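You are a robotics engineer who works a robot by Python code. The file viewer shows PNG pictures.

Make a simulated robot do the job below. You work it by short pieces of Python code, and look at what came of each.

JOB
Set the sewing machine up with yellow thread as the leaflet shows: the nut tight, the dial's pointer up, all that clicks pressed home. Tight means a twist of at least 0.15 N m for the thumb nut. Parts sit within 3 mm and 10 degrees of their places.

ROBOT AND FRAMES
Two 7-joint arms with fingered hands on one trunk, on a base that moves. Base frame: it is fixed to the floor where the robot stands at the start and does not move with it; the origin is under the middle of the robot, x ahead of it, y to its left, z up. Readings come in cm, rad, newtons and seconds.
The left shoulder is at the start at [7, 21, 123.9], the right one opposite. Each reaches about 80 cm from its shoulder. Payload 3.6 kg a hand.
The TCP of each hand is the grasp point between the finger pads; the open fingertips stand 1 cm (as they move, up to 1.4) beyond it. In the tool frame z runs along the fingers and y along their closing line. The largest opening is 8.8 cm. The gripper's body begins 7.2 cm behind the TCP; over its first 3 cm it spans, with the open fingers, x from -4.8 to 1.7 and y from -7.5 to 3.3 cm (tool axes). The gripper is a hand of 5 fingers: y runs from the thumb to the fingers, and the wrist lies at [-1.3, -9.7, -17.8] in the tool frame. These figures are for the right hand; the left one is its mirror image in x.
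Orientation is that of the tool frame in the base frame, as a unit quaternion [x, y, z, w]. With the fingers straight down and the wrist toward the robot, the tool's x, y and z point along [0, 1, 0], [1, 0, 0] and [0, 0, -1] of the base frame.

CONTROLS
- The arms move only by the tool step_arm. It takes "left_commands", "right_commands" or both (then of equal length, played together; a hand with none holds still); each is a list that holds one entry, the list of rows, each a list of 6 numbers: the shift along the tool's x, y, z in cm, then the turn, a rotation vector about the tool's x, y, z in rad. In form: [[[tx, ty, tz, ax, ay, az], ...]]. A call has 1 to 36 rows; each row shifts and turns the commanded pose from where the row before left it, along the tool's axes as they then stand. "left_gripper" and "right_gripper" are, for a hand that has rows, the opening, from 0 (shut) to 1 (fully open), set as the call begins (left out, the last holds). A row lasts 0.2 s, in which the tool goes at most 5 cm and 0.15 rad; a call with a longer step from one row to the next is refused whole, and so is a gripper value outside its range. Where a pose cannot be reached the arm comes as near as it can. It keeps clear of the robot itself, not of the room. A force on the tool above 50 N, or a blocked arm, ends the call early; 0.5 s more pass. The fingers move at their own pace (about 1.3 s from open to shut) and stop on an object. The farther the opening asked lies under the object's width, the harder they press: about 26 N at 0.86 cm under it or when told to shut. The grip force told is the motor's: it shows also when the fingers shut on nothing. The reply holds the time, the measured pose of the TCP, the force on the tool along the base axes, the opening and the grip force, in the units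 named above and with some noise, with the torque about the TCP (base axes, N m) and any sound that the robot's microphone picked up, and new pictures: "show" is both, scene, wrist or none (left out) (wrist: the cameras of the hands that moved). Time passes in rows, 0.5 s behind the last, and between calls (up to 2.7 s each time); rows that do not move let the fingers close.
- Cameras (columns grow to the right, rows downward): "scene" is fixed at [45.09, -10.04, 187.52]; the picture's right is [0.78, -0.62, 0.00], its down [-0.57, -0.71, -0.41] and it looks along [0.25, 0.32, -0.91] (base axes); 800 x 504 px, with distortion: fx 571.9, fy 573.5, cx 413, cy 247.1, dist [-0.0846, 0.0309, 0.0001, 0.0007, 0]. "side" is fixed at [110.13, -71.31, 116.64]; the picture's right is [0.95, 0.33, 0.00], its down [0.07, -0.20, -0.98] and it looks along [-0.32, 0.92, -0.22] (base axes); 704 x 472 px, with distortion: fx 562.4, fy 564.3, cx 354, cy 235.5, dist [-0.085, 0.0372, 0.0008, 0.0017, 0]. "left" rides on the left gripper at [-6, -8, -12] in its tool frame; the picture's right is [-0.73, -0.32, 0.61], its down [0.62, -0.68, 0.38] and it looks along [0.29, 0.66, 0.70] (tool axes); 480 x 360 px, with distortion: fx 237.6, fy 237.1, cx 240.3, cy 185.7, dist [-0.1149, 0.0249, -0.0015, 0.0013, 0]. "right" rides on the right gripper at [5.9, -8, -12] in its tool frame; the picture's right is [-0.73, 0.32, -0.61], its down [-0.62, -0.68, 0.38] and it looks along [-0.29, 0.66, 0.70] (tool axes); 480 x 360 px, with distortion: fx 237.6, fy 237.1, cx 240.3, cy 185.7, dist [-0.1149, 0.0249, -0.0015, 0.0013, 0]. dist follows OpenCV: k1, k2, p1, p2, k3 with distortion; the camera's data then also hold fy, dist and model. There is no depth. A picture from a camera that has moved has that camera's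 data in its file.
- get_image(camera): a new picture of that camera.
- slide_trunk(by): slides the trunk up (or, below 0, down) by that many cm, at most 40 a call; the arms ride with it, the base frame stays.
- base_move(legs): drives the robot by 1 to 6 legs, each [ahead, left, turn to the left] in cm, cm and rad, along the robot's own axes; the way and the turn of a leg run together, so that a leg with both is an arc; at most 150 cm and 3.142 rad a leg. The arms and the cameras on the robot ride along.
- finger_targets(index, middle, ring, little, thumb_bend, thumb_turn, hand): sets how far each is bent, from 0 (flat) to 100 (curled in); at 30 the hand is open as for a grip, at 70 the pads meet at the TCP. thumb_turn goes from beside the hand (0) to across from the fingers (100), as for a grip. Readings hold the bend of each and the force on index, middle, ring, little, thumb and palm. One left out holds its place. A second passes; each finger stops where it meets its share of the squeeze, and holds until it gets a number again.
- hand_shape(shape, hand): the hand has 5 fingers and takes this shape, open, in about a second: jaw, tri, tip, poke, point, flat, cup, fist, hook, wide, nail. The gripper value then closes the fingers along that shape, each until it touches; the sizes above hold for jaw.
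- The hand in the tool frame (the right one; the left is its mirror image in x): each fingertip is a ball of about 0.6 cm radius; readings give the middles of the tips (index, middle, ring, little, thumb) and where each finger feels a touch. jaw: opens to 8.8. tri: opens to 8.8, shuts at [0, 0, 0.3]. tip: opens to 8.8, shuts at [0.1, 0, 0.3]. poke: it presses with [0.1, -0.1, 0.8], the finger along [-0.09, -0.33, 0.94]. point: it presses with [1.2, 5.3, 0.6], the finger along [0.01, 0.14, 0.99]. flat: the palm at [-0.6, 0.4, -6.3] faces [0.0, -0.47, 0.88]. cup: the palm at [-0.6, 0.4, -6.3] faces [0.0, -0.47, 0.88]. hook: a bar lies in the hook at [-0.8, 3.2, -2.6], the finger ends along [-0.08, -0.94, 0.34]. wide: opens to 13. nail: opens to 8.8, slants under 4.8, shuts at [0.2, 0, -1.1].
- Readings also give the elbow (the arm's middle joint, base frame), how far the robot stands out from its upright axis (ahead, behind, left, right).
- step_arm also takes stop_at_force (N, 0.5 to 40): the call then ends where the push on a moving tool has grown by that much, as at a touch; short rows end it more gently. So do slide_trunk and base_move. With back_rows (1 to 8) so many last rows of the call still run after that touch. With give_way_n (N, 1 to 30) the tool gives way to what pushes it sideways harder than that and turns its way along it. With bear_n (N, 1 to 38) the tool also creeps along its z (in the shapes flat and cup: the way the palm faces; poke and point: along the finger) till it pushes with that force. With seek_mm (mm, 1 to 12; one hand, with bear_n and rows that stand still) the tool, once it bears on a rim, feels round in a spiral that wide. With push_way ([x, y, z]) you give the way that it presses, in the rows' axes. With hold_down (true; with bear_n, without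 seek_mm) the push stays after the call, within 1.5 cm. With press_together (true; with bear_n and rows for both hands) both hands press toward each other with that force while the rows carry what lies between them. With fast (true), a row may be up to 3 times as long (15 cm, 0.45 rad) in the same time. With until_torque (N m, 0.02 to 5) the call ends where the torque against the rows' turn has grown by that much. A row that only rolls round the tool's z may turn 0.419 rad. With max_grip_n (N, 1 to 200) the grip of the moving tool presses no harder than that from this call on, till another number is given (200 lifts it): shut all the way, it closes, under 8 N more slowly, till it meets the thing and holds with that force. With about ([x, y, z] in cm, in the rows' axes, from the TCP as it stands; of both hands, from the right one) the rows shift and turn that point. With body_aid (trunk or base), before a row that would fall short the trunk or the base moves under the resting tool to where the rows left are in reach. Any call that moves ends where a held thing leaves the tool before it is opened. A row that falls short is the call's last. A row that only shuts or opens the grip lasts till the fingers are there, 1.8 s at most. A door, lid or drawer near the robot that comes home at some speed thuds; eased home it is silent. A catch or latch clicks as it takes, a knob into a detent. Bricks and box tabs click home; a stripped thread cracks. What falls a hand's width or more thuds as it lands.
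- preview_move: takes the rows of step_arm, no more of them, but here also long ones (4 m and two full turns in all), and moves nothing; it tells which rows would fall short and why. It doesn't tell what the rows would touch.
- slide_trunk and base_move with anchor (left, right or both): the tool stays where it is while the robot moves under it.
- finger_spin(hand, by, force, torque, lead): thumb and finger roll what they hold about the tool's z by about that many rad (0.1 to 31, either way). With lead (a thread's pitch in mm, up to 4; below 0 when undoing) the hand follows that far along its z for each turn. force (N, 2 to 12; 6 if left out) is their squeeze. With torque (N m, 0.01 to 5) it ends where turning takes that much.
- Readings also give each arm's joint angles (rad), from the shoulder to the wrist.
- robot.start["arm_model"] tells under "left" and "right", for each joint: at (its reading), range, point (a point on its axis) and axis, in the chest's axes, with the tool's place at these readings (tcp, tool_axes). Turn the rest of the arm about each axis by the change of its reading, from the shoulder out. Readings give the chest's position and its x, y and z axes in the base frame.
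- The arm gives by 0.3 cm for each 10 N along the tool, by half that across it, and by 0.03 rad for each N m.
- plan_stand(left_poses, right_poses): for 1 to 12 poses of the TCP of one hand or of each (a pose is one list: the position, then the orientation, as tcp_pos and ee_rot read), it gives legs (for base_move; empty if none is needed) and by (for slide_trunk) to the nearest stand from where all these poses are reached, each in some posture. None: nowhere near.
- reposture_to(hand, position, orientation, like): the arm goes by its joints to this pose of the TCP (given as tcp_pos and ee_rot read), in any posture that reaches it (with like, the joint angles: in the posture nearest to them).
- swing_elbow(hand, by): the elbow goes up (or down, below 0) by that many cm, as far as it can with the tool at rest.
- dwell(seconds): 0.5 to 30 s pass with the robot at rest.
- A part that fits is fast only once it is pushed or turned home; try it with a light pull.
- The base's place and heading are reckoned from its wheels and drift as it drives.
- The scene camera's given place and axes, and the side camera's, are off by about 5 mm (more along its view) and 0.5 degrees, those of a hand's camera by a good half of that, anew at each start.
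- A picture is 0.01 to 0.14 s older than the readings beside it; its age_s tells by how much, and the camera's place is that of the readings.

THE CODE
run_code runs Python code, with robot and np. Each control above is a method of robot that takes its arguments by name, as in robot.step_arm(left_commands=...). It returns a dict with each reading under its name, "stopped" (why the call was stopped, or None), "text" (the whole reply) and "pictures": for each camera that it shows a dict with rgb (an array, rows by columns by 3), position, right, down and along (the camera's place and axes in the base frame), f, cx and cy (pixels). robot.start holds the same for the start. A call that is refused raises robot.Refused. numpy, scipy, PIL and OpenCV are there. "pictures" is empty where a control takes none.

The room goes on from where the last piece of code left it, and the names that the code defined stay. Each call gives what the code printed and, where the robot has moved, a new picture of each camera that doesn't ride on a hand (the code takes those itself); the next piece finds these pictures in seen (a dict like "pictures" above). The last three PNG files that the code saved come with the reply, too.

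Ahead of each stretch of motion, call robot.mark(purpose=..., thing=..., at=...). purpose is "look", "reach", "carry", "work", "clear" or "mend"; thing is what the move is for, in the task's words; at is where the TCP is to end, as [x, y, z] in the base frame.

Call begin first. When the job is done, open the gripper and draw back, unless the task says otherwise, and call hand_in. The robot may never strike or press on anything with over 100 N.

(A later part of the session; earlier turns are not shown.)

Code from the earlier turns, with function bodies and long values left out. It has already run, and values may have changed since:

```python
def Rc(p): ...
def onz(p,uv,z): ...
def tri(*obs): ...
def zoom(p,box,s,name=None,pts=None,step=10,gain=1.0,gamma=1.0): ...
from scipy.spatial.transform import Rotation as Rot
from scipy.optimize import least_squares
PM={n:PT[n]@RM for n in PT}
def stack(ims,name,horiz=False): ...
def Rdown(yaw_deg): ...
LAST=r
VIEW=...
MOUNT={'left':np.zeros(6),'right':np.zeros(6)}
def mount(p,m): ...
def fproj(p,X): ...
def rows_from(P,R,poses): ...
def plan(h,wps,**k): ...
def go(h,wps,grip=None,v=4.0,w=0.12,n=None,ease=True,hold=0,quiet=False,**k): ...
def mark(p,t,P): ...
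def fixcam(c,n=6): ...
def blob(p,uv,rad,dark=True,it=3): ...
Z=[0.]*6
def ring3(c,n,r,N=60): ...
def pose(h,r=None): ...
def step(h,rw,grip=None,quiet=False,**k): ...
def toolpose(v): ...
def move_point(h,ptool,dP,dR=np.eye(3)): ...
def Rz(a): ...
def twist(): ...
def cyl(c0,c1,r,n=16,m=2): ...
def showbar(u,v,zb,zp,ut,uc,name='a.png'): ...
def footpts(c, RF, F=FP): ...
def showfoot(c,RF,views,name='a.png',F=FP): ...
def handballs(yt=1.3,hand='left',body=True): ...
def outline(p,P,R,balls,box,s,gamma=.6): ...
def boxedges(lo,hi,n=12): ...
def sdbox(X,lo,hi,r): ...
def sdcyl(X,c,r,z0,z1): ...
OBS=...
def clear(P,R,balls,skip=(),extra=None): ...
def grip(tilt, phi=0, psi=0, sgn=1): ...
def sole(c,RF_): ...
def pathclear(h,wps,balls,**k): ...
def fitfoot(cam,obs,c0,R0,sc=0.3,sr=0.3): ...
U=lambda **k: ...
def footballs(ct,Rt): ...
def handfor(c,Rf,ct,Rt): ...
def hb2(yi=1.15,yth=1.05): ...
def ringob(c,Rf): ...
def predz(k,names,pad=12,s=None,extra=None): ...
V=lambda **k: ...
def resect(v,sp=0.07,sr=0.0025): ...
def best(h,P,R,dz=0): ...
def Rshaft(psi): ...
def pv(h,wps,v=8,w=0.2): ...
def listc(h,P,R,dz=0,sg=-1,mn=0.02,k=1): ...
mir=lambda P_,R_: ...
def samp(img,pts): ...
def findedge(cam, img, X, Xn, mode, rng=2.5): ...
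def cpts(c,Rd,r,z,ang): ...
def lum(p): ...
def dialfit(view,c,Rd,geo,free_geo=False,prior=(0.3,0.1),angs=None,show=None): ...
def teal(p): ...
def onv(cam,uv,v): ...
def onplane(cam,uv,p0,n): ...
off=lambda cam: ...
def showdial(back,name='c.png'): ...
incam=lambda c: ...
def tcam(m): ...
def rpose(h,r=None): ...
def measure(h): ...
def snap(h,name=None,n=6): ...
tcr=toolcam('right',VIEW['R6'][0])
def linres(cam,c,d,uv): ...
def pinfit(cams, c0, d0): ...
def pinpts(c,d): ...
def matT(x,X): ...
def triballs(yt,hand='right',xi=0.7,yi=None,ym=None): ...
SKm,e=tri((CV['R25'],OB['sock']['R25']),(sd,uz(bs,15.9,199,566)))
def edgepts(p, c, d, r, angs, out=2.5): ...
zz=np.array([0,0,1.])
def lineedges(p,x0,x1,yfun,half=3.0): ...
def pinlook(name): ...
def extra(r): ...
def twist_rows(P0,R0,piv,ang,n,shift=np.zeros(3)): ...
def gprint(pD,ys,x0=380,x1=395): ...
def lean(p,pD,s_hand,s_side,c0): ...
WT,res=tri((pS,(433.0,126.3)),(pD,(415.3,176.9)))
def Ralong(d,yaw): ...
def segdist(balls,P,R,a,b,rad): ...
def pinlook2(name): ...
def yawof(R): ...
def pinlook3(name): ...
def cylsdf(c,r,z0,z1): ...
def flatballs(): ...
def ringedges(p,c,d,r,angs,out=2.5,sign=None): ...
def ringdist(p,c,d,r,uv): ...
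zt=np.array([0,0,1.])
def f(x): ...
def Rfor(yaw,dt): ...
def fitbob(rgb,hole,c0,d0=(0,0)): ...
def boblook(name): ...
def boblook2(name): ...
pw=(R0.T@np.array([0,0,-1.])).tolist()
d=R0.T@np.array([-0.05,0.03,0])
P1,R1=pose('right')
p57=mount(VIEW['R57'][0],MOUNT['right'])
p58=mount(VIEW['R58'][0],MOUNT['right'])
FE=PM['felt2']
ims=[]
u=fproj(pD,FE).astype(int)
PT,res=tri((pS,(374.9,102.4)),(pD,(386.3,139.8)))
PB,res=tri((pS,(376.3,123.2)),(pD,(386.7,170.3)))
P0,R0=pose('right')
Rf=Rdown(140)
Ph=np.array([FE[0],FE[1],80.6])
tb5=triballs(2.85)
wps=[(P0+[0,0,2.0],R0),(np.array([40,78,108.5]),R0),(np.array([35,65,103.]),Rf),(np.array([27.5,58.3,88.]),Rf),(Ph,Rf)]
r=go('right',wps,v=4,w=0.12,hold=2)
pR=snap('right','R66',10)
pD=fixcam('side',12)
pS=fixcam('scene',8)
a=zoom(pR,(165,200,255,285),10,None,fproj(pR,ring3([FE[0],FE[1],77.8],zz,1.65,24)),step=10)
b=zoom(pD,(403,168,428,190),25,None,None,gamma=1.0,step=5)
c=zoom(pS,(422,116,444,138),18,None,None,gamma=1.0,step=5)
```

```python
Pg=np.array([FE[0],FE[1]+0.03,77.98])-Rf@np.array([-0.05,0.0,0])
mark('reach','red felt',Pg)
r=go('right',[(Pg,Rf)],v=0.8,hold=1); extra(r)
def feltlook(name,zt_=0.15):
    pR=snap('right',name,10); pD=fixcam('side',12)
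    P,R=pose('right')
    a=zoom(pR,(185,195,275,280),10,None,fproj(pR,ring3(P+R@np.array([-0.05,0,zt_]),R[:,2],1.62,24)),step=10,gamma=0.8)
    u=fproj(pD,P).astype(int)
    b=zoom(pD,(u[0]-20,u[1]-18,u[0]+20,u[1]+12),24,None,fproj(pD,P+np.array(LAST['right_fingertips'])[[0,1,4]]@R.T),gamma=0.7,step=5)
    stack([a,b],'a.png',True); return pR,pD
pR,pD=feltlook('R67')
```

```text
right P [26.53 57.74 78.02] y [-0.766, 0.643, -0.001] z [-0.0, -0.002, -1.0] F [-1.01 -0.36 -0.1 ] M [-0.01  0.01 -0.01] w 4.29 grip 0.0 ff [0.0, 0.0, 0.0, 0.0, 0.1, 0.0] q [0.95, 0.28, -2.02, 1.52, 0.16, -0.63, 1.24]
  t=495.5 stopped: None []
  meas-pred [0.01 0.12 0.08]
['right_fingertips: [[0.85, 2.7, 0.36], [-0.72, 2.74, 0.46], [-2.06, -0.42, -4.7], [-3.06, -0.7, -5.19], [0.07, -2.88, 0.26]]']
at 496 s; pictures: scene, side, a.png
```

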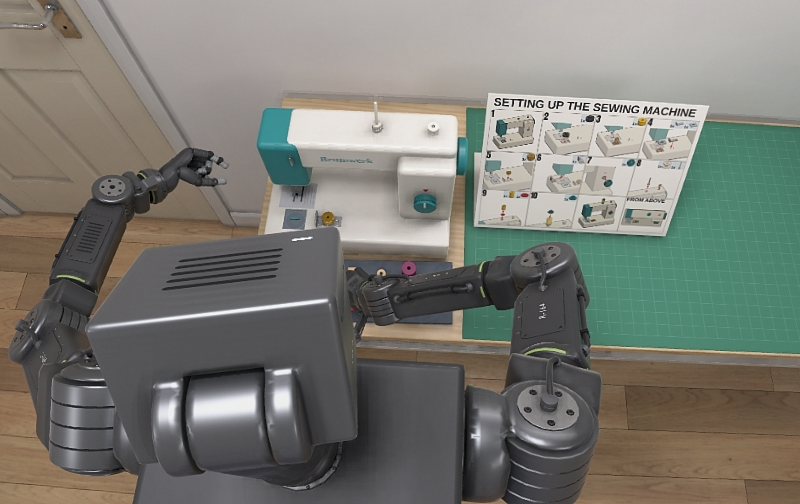

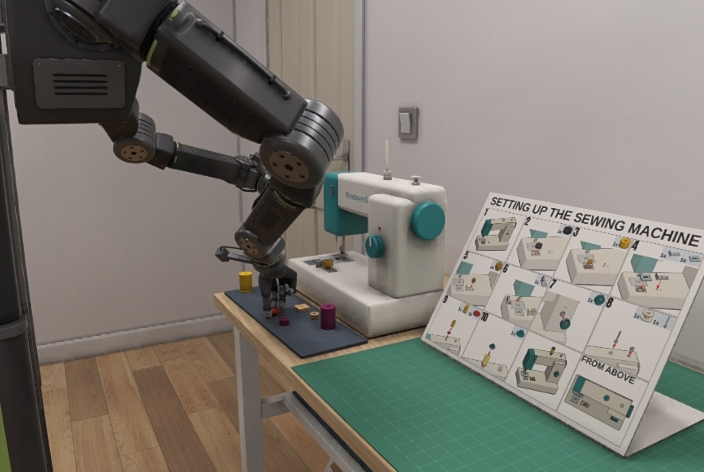

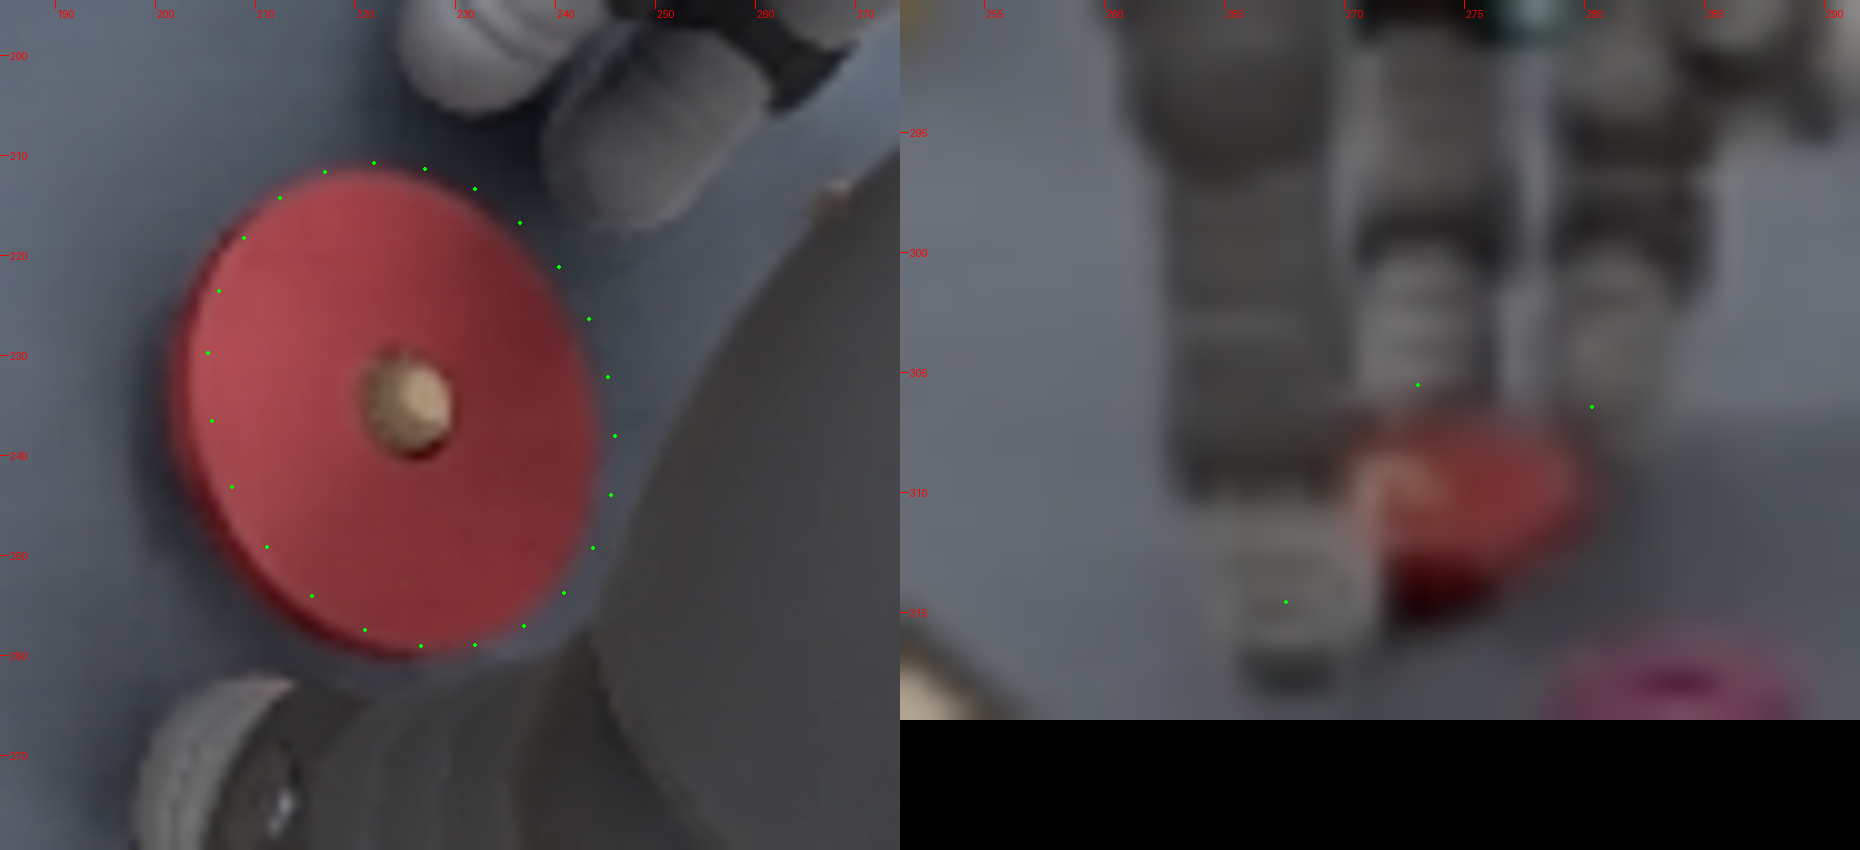

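```python
r=step('right',[[0.05,-0.07,0.07,0,0,0]]+[Z]*6,grip=0,max_grip_n=4); extra(r)
P0,R0=pose('right')
if min(r['right_finger forces'][4],r['right_finger forces'][0]+r['right_finger forces'][1])>1.5:
    mark('carry','red felt',[SKm[0],SKm[1],105.7])
    r=step('right',rows_from(P0,R0,[(P0+[0,0,z],R0) for z in (0.25,0.6,1.2,2.0,2.6)]),stop_at_force=3); extra(r)
pR,pD=feltlook('R68')
```

```text
right P [26.58 57.67 77.97] y [-0.766, 0.643, -0.002] z [-0.0, -0.003, -1.0] F [-0.26  0.44  0.1 ] M [-0.01 -0.01  0.  ] w 2.46 grip 4.3 ff [2.9, 1.6, 0.0, 0.0, 3.7, 0.0] q [0.94, 0.28, -2.02, 1.52, 0.15, -0.63, 1.24]
  t=497.1 stopped: None []
  meas-pred [0.06 0.06 0.05]
['right_mean force: [-0.03, 0.65, 0.31]', 'right_fingertips: [[0.82, 1.54, 0.34], [-0.68, 1.58, 0.29], [-2.04, -0.62, -4.95], [-2.99, -0.73, -5.45], [-0.05, -2.23, 0.2]]', 'right_touch: [[0.7, 1.21, 0.4], [-0.47, 1.23, 0.28], -, -, [0.16, -1.69, 0.18]]']
right P [26.54 57.72 80.53] y [-0.765, 0.644, -0.002] z [0.0, -0.003, -1.0] F [1.43 0.19 0.3 ] M [0.02 0.01 0.03] w 2.46 grip 3.7 ff [2.8, 1.4, 0.0, 0.1, 3.8, 0.0] q [0.99, 0.3, -2.01, 1.62, 0.2, -0.69, 1.22]
  t=499.0 stopped: None []
  meas-pred [-0.09  0.11 -0.1 ]
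['right_fingertips: [[0.82, 1.54, 0.34], [-0.68, 1.58, 0.29], [-2.1, -0.53, -5.26], [-3.04, -0.56, -5.68], [-0.05, -2.23, 0.2]]', 'right_touch: [[0.68, 1.18, 0.31], [-0.47, 1.22, 0.22], -, -, [0.24, -1.72, 0.19]]']
at 499 s; pictures: scene, side, a.png
```

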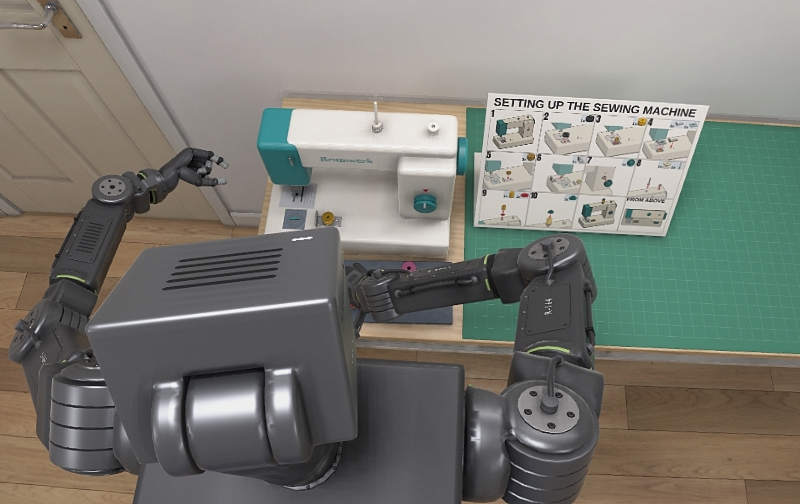

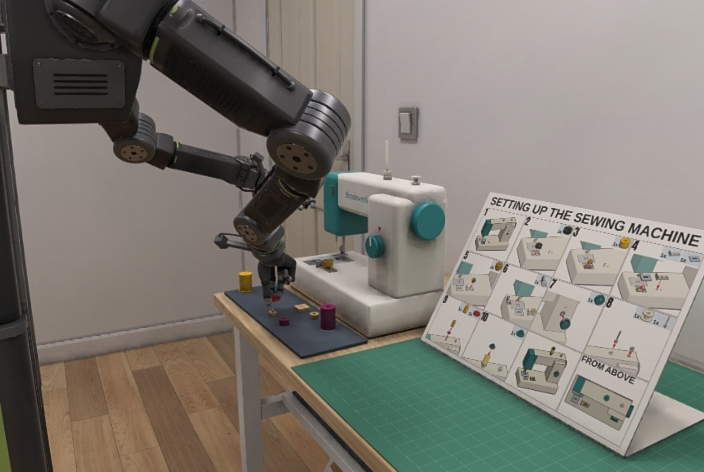

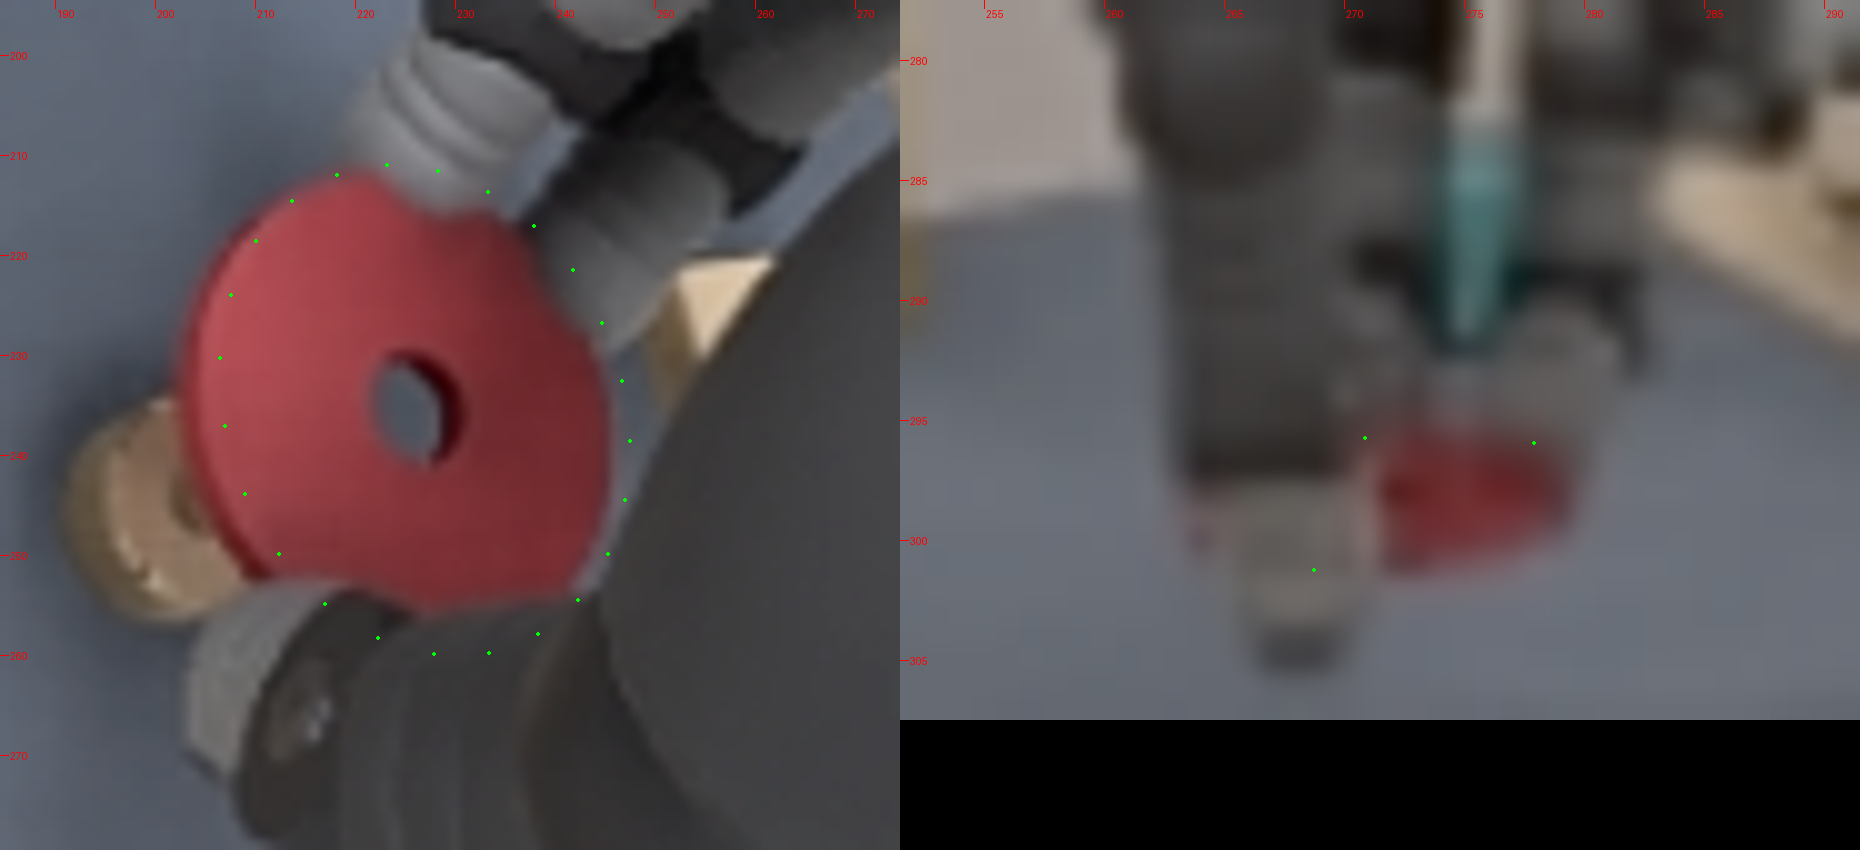

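```python
pt=dict(tcr); pt['rgb']=pR['rgb']
fc_t=onz(pt,(226.1,235.3),0.15); print('felt top centre in tool',fc_t)
OBS.pop('felt',None); OBS['stand']=cylsdf(FE,1.0,76.5,78.0)
OBS['rod']=cylsdf([31.12,81.68],0.45,103,111.45)
P0,R0=pose('right')
Ph=np.array([PT[0],PT[1],111.4+1.3])-Rf@fc_t
tbf=np.r_[triballs(1.9),[[*p,0.2] for p in ring3(fc_t+[0,0,0.15],zt,1.5,16)]]
wps=[(np.array([27,58,90.]),Rf),(np.array([29.5,66,108.]),Rf),(np.array([31,78,114.3]),Rf),(Ph+[0,0,0.5],Rf)]
pathclear('right',wps,tbf); print(pv('right',wps,4,0.12))
mark('carry','red felt',Ph)
rw=plan('right',wps,v=3.5,w=0.12)+[[0,0,0.25,0,0,0]]*2+[Z]*2
r=step('right',rw); extra(r)
def toplook(name,h='right',box=(170,200,260,285)):
    pR=snap(h,name,10); pD=fixcam('side',16); pS=fixcam('scene',12)
    a=zoom(pR,box,8,None,fproj(pR,np.array([PB+(PT-PB)*t for t in np.linspace(0,1,7)])),gamma=1.0,step=10)
    b=zoom(pD,(371,120,403,152),20,None,None,gamma=1.0,step=5)
    c=zoom(pS,(358,80,394,120),16,None,None,gamma=1.0,step=5)
    stack([a,b,c],'a.png',True); return pR,pD,pS
pR,pD,pS=toplook('R69')
```

```text
felt top centre in tool [ 0.05 -0.21  0.15]
min clearance 1.44 rod at [ 31.06  81.7  113.35] step 94 of 95
(14, 'every row is in reach')
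right P [ 31.13  81.6  112.92] y [-0.765, 0.644, 0.002] z [-0.0, 0.002, -1.0] F [ 0.2  -0.22  0.4 ] M [ 0.01 -0.03  0.03] w 2.43 grip 4.0 ff [2.9, 1.0, 0.0, 0.0, 3.5, 0.0] q [1.68, 0.36, -1.78, 1.32, 1.66, -0.79, 0.09]
  t=503.3 stopped: None []
  meas-pred [ 0.07 -0.11  0.07]
['right_mean force: [0.04, -0.26, 0.18]', 'right_fingertips: [[0.75, 1.62, 0.33], [-0.68, 1.58, 0.29], [-2.1, -0.53, -5.26], [-3.04, -0.56, -5.68], [-0.05, -2.23, 0.2]]', 'right_touch: [[0.61, 1.23, 0.23], [-0.49, 1.13, 0.27], -, -, [0.15, -1.69, 0.13]]']
at 503 s; pictures: scene, side, a.png
```

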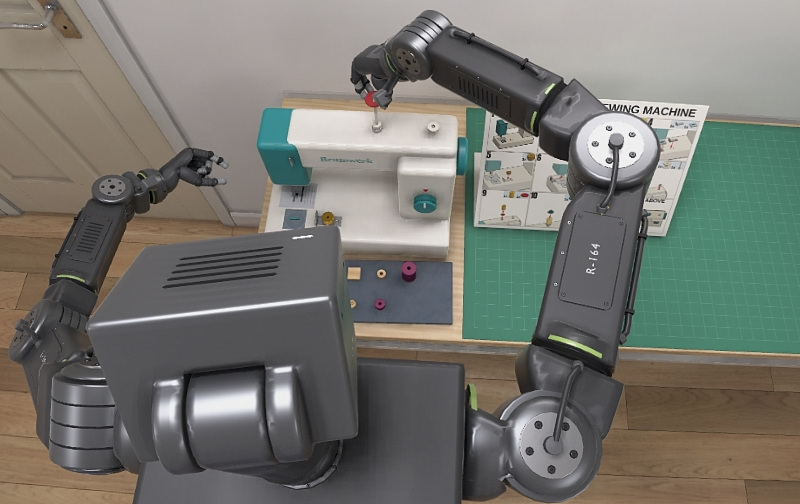

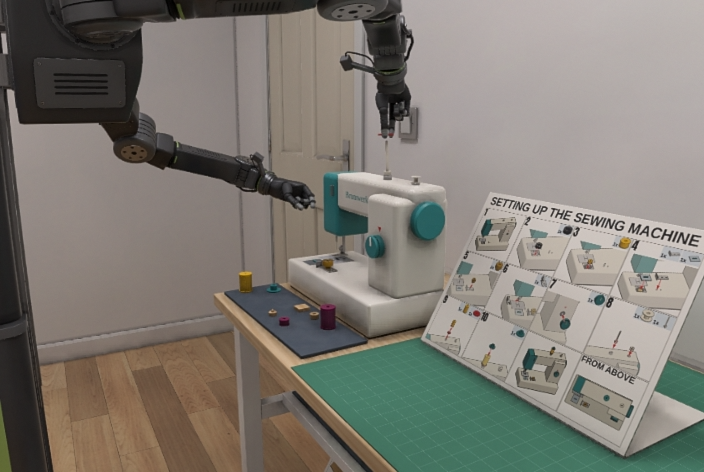

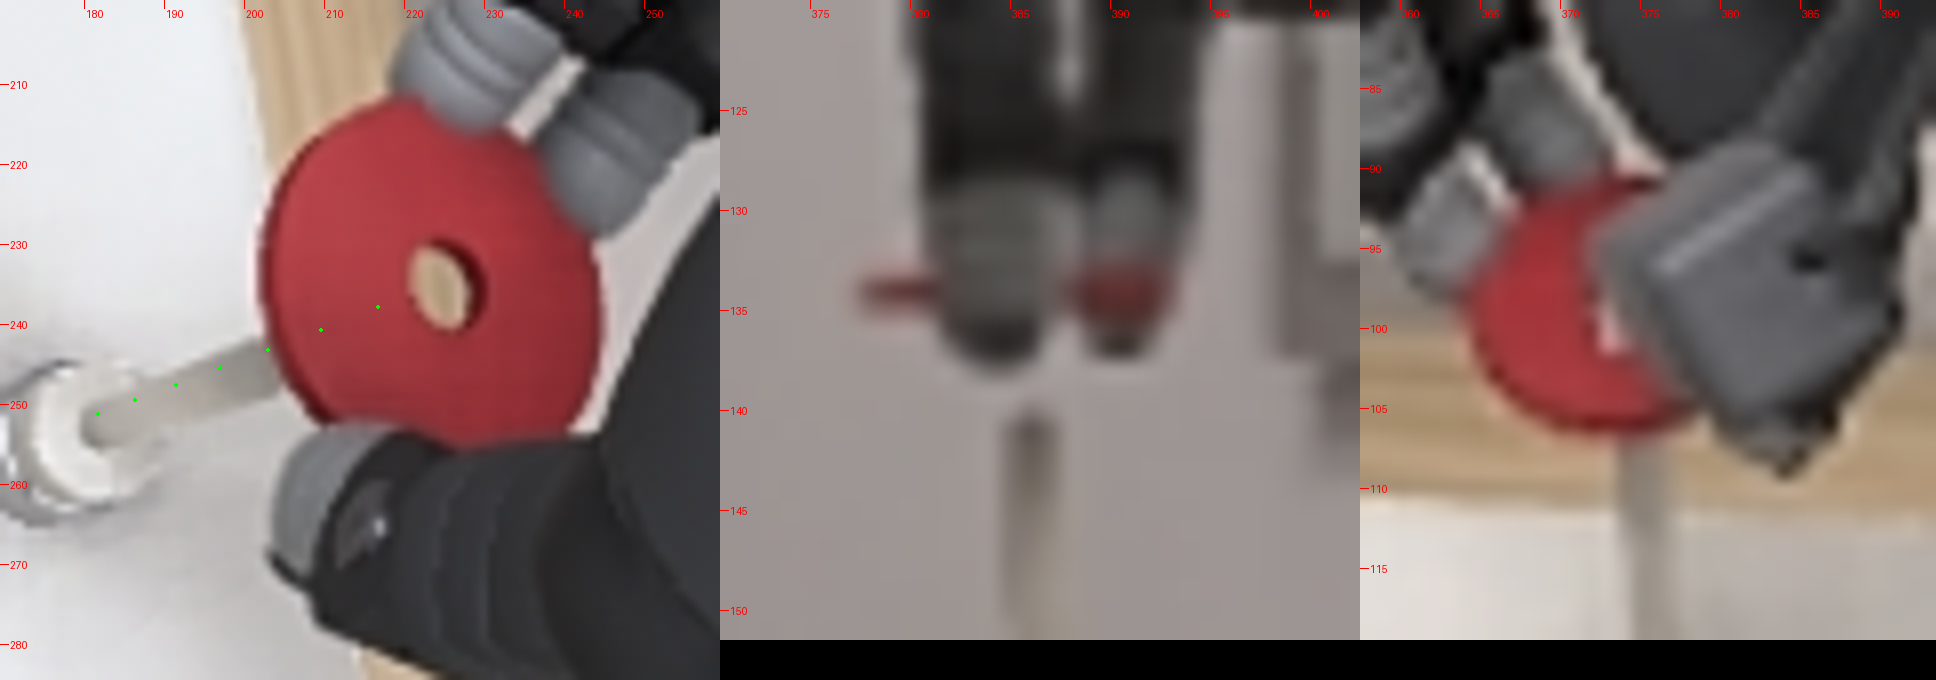

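```python
P0,R0=pose('right')
d=np.array([0.16,0.05,0])
ps=[(P0+d*0.6+[0,0,-0.2],R0),(P0+d+[0,0,-0.5],R0)]+[(P0+d+[0,0,-z],R0) for z in (0.75,0.95,1.15,1.35,1.6,1.9,2.3)]
r=step('right',rows_from(P0,R0,ps),stop_at_force=2); extra(r); print(pose('right')[0]-P0)
pR=snap('right','R70',10); pD=fixcam('side',16); pS=fixcam('scene',12)
a=zoom(pR,(180,200,270,285),8,None,fproj(pR,np.array([SKm+[0,0,z] for z in (0,1,2,3,4,5,6,7.2)])),gamma=1.0,step=10)
b=zoom(pD,(371,128,403,160),20,None,None,gamma=1.0,step=5)
c=zoom(pS,(358,85,394,125),16,None,None,gamma=1.0,step=5)
stack([a,b,c],'a.png',True)
```

```text
right P [ 31.36  81.74 111.67] y [-0.766, 0.642, 0.0] z [0.001, 0.001, -1.0] F [-0.46  0.52  0.1 ] M [ 0.01 -0.01  0.01] w 2.42 grip 4.4 ff [3.3, 0.5, 0.0, 0.1, 3.5, 0.0] q [1.66, 0.36, -1.78, 1.31, 1.64, -0.78, 0.08]
  t=505.2 stopped: stopped in row 7 (right hand): the force on the tool changed by as much as was asked; the commanded pose now lies on the row's line, as far along as the tool got []
  meas-pred [0.08 0.09 1.05]
['right_fingertips: [[0.75, 1.62, 0.33], [-0.68, 1.58, 0.29], [-2.1, -0.53, -5.26], [-3.04, -0.56, -5.68], [-0.05, -2.23, 0.2]]', 'right_touch: [[0.7, 1.29, 0.34], [-0.38, 1.17, -0.02], -, -, [0.1, -1.75, 0.19]]', "stopped in row 7 (right hand): the force on the tool changed by as much as was asked; the commanded pose now lies on the row's line, as far along as the tool got"]
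[ 0.24  0.14 -1.25]
at 505 s; pictures: scene, side, a.png
```

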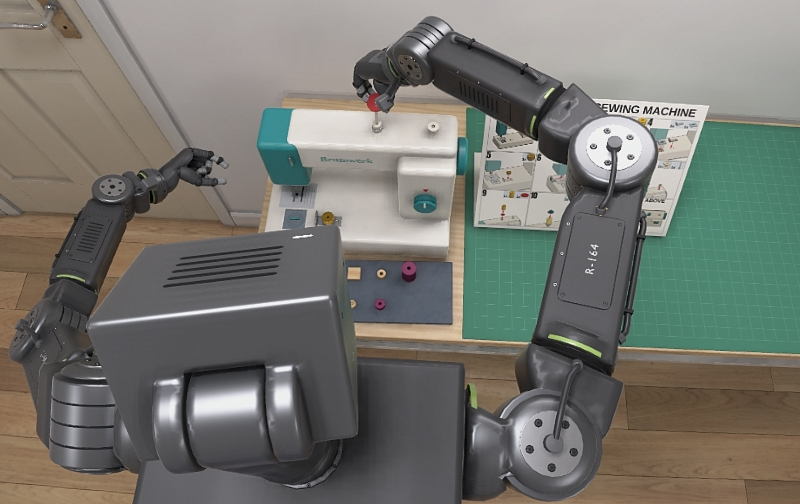

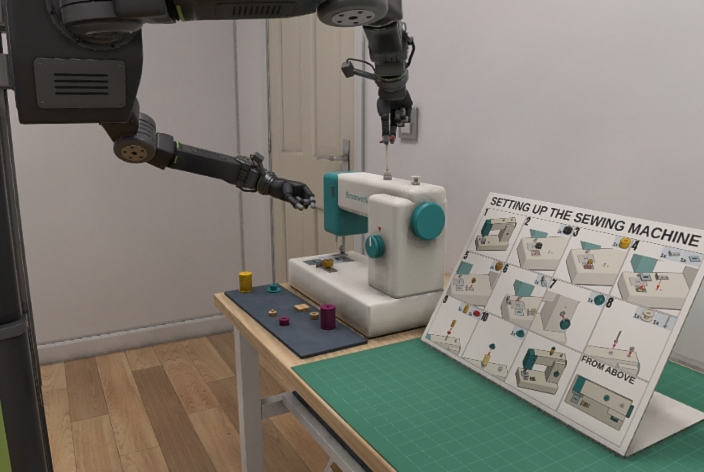

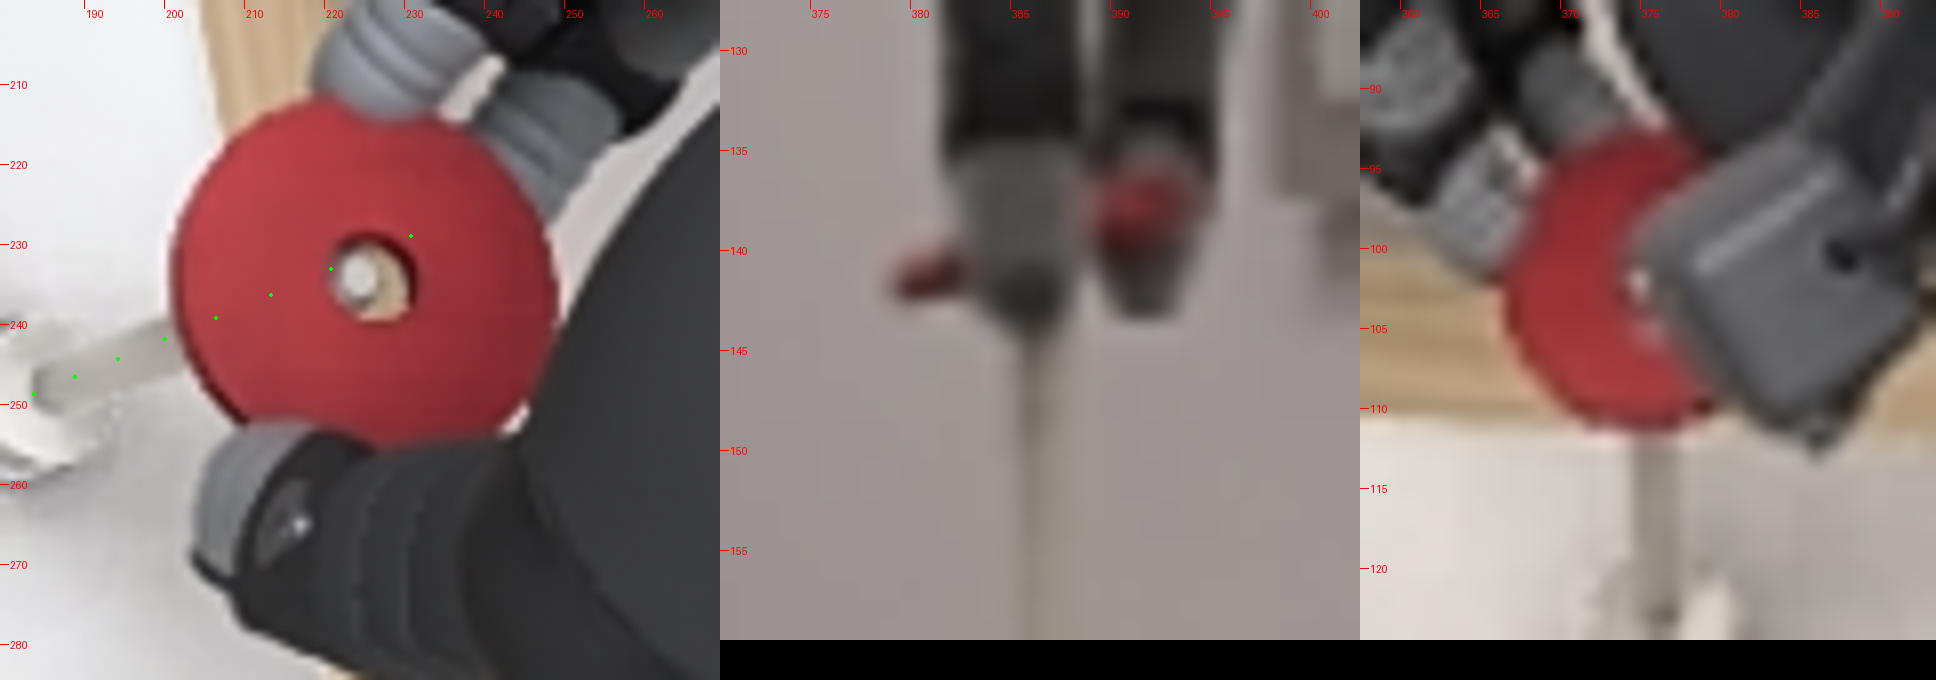

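```python
def fitfelt(rgb,hole,c0,d0,r0=1.62):
    a=np.asarray(rgb).astype(float); red=np.clip(a[...,0]-a[...,1],0,255)
    pt=dict(tcr); pt['rgb']=np.dstack([red]*3); d=np.r_[d0,1]; d=d/np.linalg.norm(d)
    A=np.radians(np.arange(0,360,6))
    e=np.array([u for u,g in ringedges(pt,c0,d,r0,A,3.5,-1) if g>15 and u[1]<248 and not (u[0]>218 and u[1]<229)])
    def f(x):
        d=np.r_[x[3:5],1]; d/=np.linalg.norm(d); c=x[:3]
        o=np.minimum(ringdist(pt,c,d,x[5],e),ringdist(pt,c+0.25*d,d,x[5],e))
        return np.r_[(c-c0)/np.array([0.15,0.15,0.1]),(x[5]-r0)/0.02,o/0.4,(fproj(pt,c)-hole)/0.3]
    s=least_squares(f,np.r_[c0,d0,r0],loss='soft_l1'); print(s.x.round(3),len(e),np.sqrt((s.fun**2).mean()).round(2))
    d=np.r_[s.x[3:5],1]; return s.x[:3],d/np.linalg.norm(d)
fitfelt(VIEW['R69'][0]['rgb'],np.array([225.4,235.1]),fc_t,(0,0))
fc2,fd2=fitfelt(pR['rgb'],np.array([226.2,234.0]),fc_t+[0.05,0,-0.08],(-0.28,0.06))
P,R=pose('right'); print('normal up',-R@fd2,'centre',P+R@fc2)
pts=ring3(P+R@fc2,R@fd2,1.62,24)
b=zoom(pD,(371,128,403,150),30,'a.png',fproj(pD,pts),gamma=1.0,step=5)
```

```text
[ 0.06 -0.19  0.2   0.01  0.01  1.6 ] 25 0.35
[ 0.11 -0.14  0.1  -0.31  0.05  1.6 ] 26 0.39
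normal up [-0.15 -0.26  0.95] centre [ 31.4   81.57 111.57]
at 505 s; pictures: a.png
```

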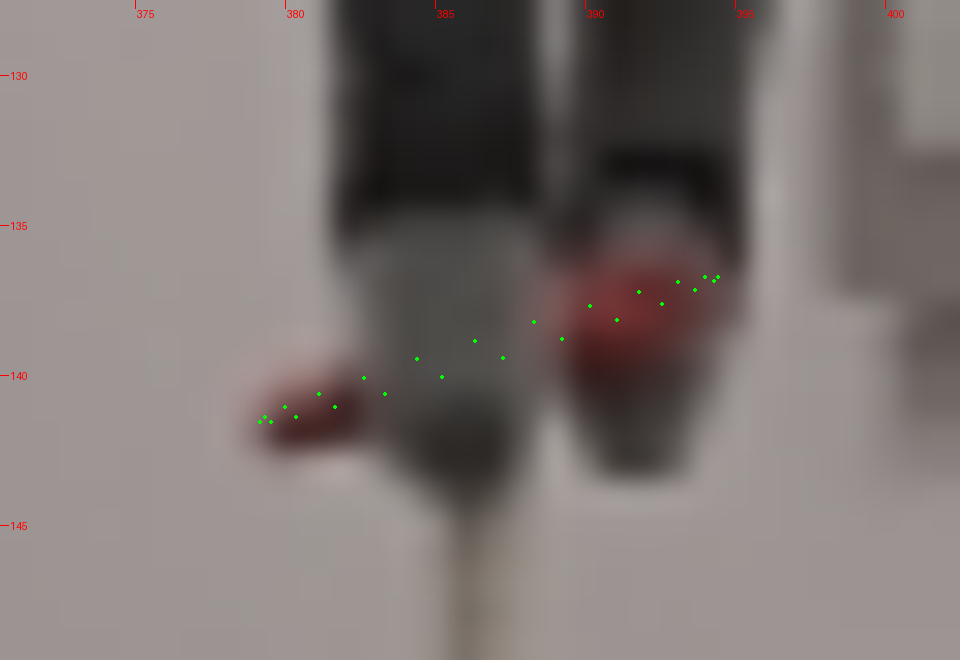

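```python
P0,R0=pose('right')
Rcam=Rc(pR).T@Rc(tcr); Pcam=pR['position']-Rcam@tcr['position']
tip_=onz(pR,(224.2,234.2),Pcam[2]-0.27)+(P0-Pcam); print('tip',tip_,fproj(pD,tip_))
fb_t=fc2+0.25*fd2; hb=P0+R0@fb_t; print('hole bottom',hb,fproj(pD,hb))
dn=-R0@fd2; dw=np.array([0.0,-0.03,1.0]); dw/=np.linalg.norm(dw); ax=np.cross(dn,dw); s=np.linalg.norm(ax); rv=ax/s*np.arcsin(s)
sh=np.array([-0.07,-0.06,0.2])
ps=[]
for t in (0.12,0.35,0.62,0.87,1.0):
    R=Rot.from_rotvec(rv*t).as_matrix()@R0; ps.append((hb+sh*min(1,2*t)-R@fb_t,R))
rw=rows_from(P0,R0,ps)+[Z]*2; t=robot.preview_move(right_commands=[rw])['text'].split('\n')[0]; print(t)
if t.startswith('every'):
    mark('mend','red felt',ps[-1][0])
    r=step('right',rw); extra(r)
    def feltlook2(name):
        pR=snap('right',name,10); pD=fixcam('side',16); pS=fixcam('scene',12)
        a=zoom(pR,(180,200,270,285),8,None,None,gamma=1.0,step=10)
        b=zoom(pD,(371,128,403,160),20,None,None,gamma=1.0,step=5)
        c=zoom(pS,(358,85,394,125),16,None,None,gamma=1.0,step=5)
        stack([a,b,c],'a.png',True); return pR,pD,pS
    pR,pD,pS=feltlook2('R71')
```

```text
tip [ 31.38  81.53 111.4 ] [386.56 140.  ]
hole bottom [ 31.44  81.63 111.33] [387.14 140.33]
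every row is in reach
right P [ 31.3   81.65 111.84] y [-0.77, 0.638, -0.03] z [-0.151, -0.229, -0.962] F [0.37 0.33 1.2 ] M [-0.01 -0.01  0.  ] w 2.42 grip 3.8 ff [3.1, 0.7, 0.0, 0.0, 3.6, 0.1] q [1.54, 0.33, -1.61, 1.08, 1.93, -0.94, -0.16]
  t=506.7 stopped: None []
  meas-pred [-0.08 -0.18 -0.01]
['right_mean force: [-0.36, -0.07, -0.4]', 'right_fingertips: [[0.75, 1.62, 0.33], [-0.67, 1.58, 0.32], [-2.1, -0.53, -5.26], [-3.04, -0.56, -5.68], [-0.05, -2.23, 0.2]]', 'right_touch: [[0.58, 1.28, 0.33], [-0.45, 1.17, -0.1], -, -, [0.15, -1.67, 0.25]]']
at 507 s; pictures: scene, side, a.png
```

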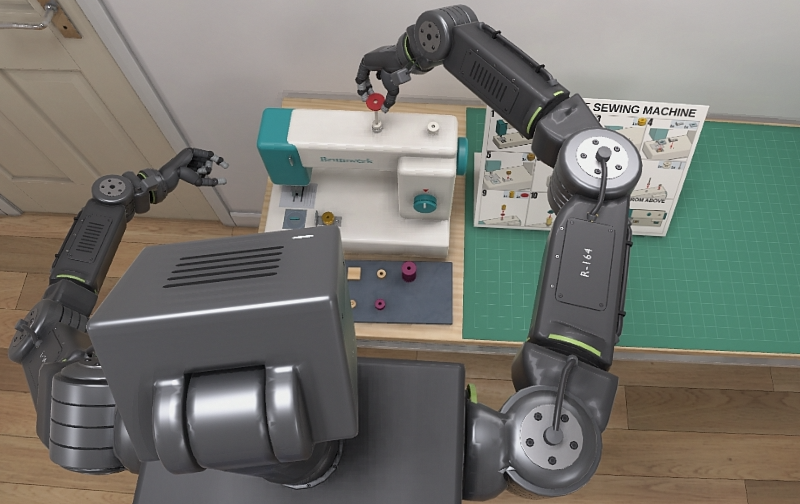

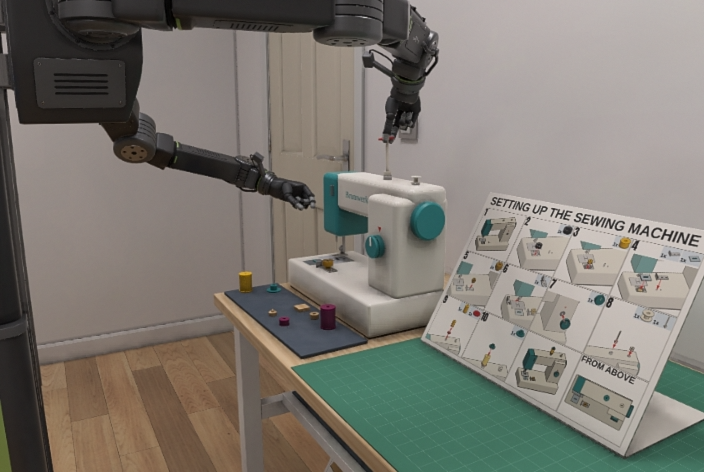

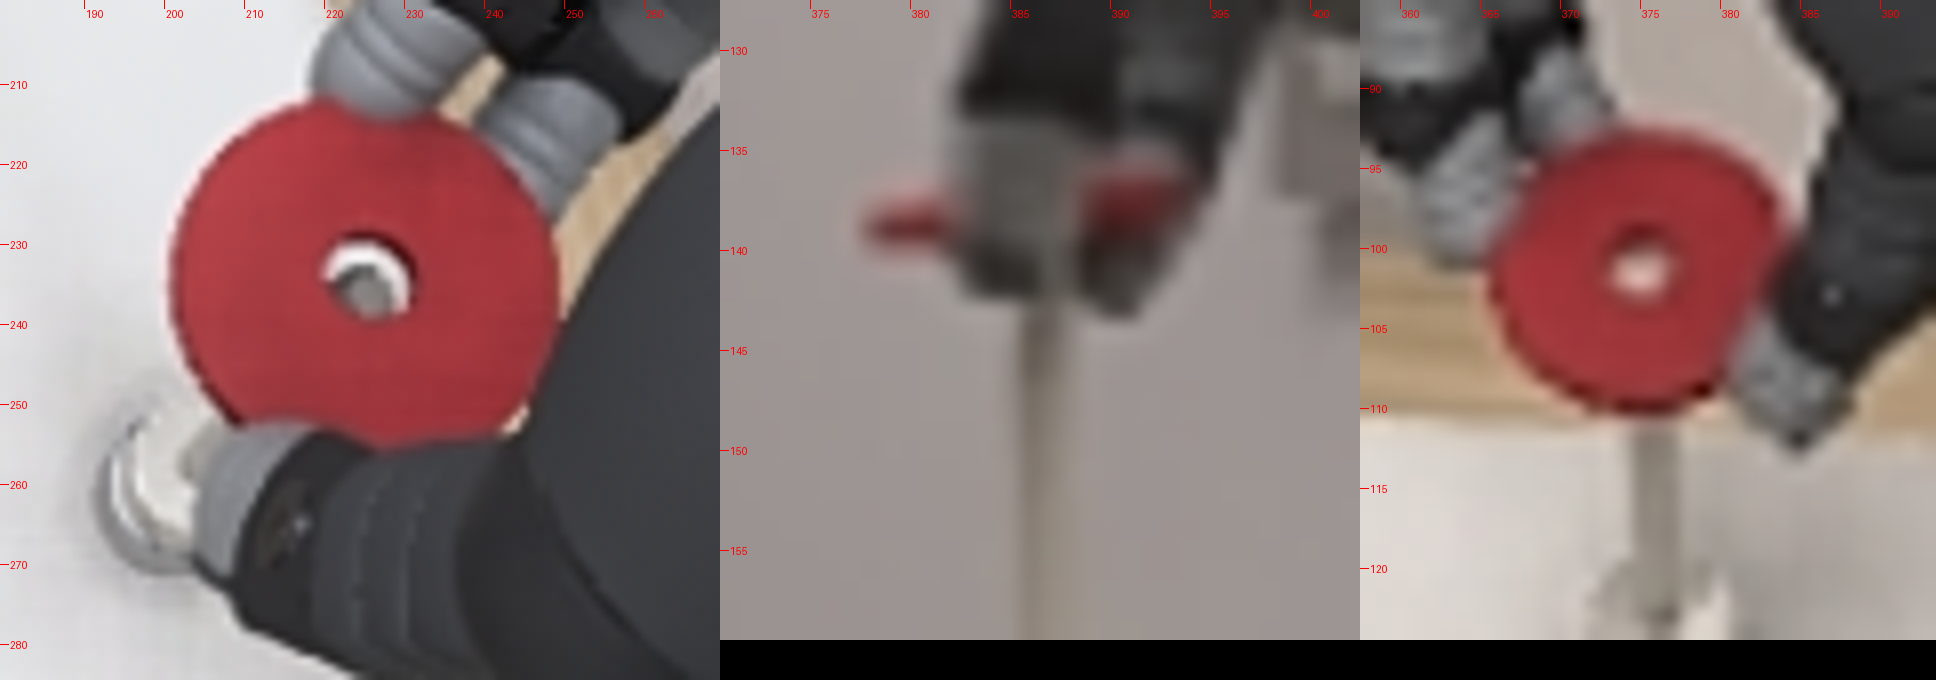

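```python
P0,R0=pose('right')
Rcam=Rc(pR).T@Rc(tcr); Pcam=pR['position']-Rcam@tcr['position']
ht=Pcam+Rcam@fc2; hb=Pcam+Rcam@fb_t
tip_=onz(pR,(225.7,236.3),ht[2]-0.35); print('hole',ht,hb,'tip',tip_,'offset',tip_[:2]-hb[:2])
off=np.r_[tip_[:2]-hb[:2],0]; print('side dir',off[:2]@[0.47,0.85])
d=off*0.85
ps=[(P0+d*0.6,R0),(P0+d,R0),(P0+d,R0)]+[(P0+d+[0,0,-z],R0) for z in (0.1,0.2,0.3,0.4,0.52,0.66,0.85,1.1)]
mark('carry','red felt',P0+[0,0,-6.2])
r=step('right',rows_from(P0,R0,ps),stop_at_force=1.5); extra(r); print(pose('right')[0]-P0)
pR,pD,pS=feltlook2('R72')
```

```text
hole [ 31.23  81.33 111.79] [ 31.23  81.34 111.54] tip [ 31.28  81.4  111.44] offset [0.05 0.07]
side dir 0.08077469276532809
right P [ 31.28  81.7  110.77] y [-0.769, 0.638, -0.031] z [-0.151, -0.228, -0.962] F [ 0.46  0.54 -0.1 ] M [-0.   -0.01  0.04] w 2.42 grip 3.9 ff [3.1, 0.7, 0.0, 0.0, 3.5, 0.0] q [1.52, 0.32, -1.6, 1.07, 1.92, -0.93, -0.17]
  t=509.7 stopped: None []
  meas-pred [-0.15 -0.    0.08]
['right_fingertips: [[0.75, 1.62, 0.33], [-0.78, 1.48, 0.17], [-2.1, -0.53, -5.26], [-3.04, -0.56, -5.68], [-0.05, -2.23, 0.2]]', 'right_touch: [[0.68, 1.23, 0.23], [-0.45, 1.22, -0.08], -, -, [0.14, -1.74, 0.18]]']
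[-0.02  0.05 -1.06]
at 510 s; pictures: scene, side, a.png
```

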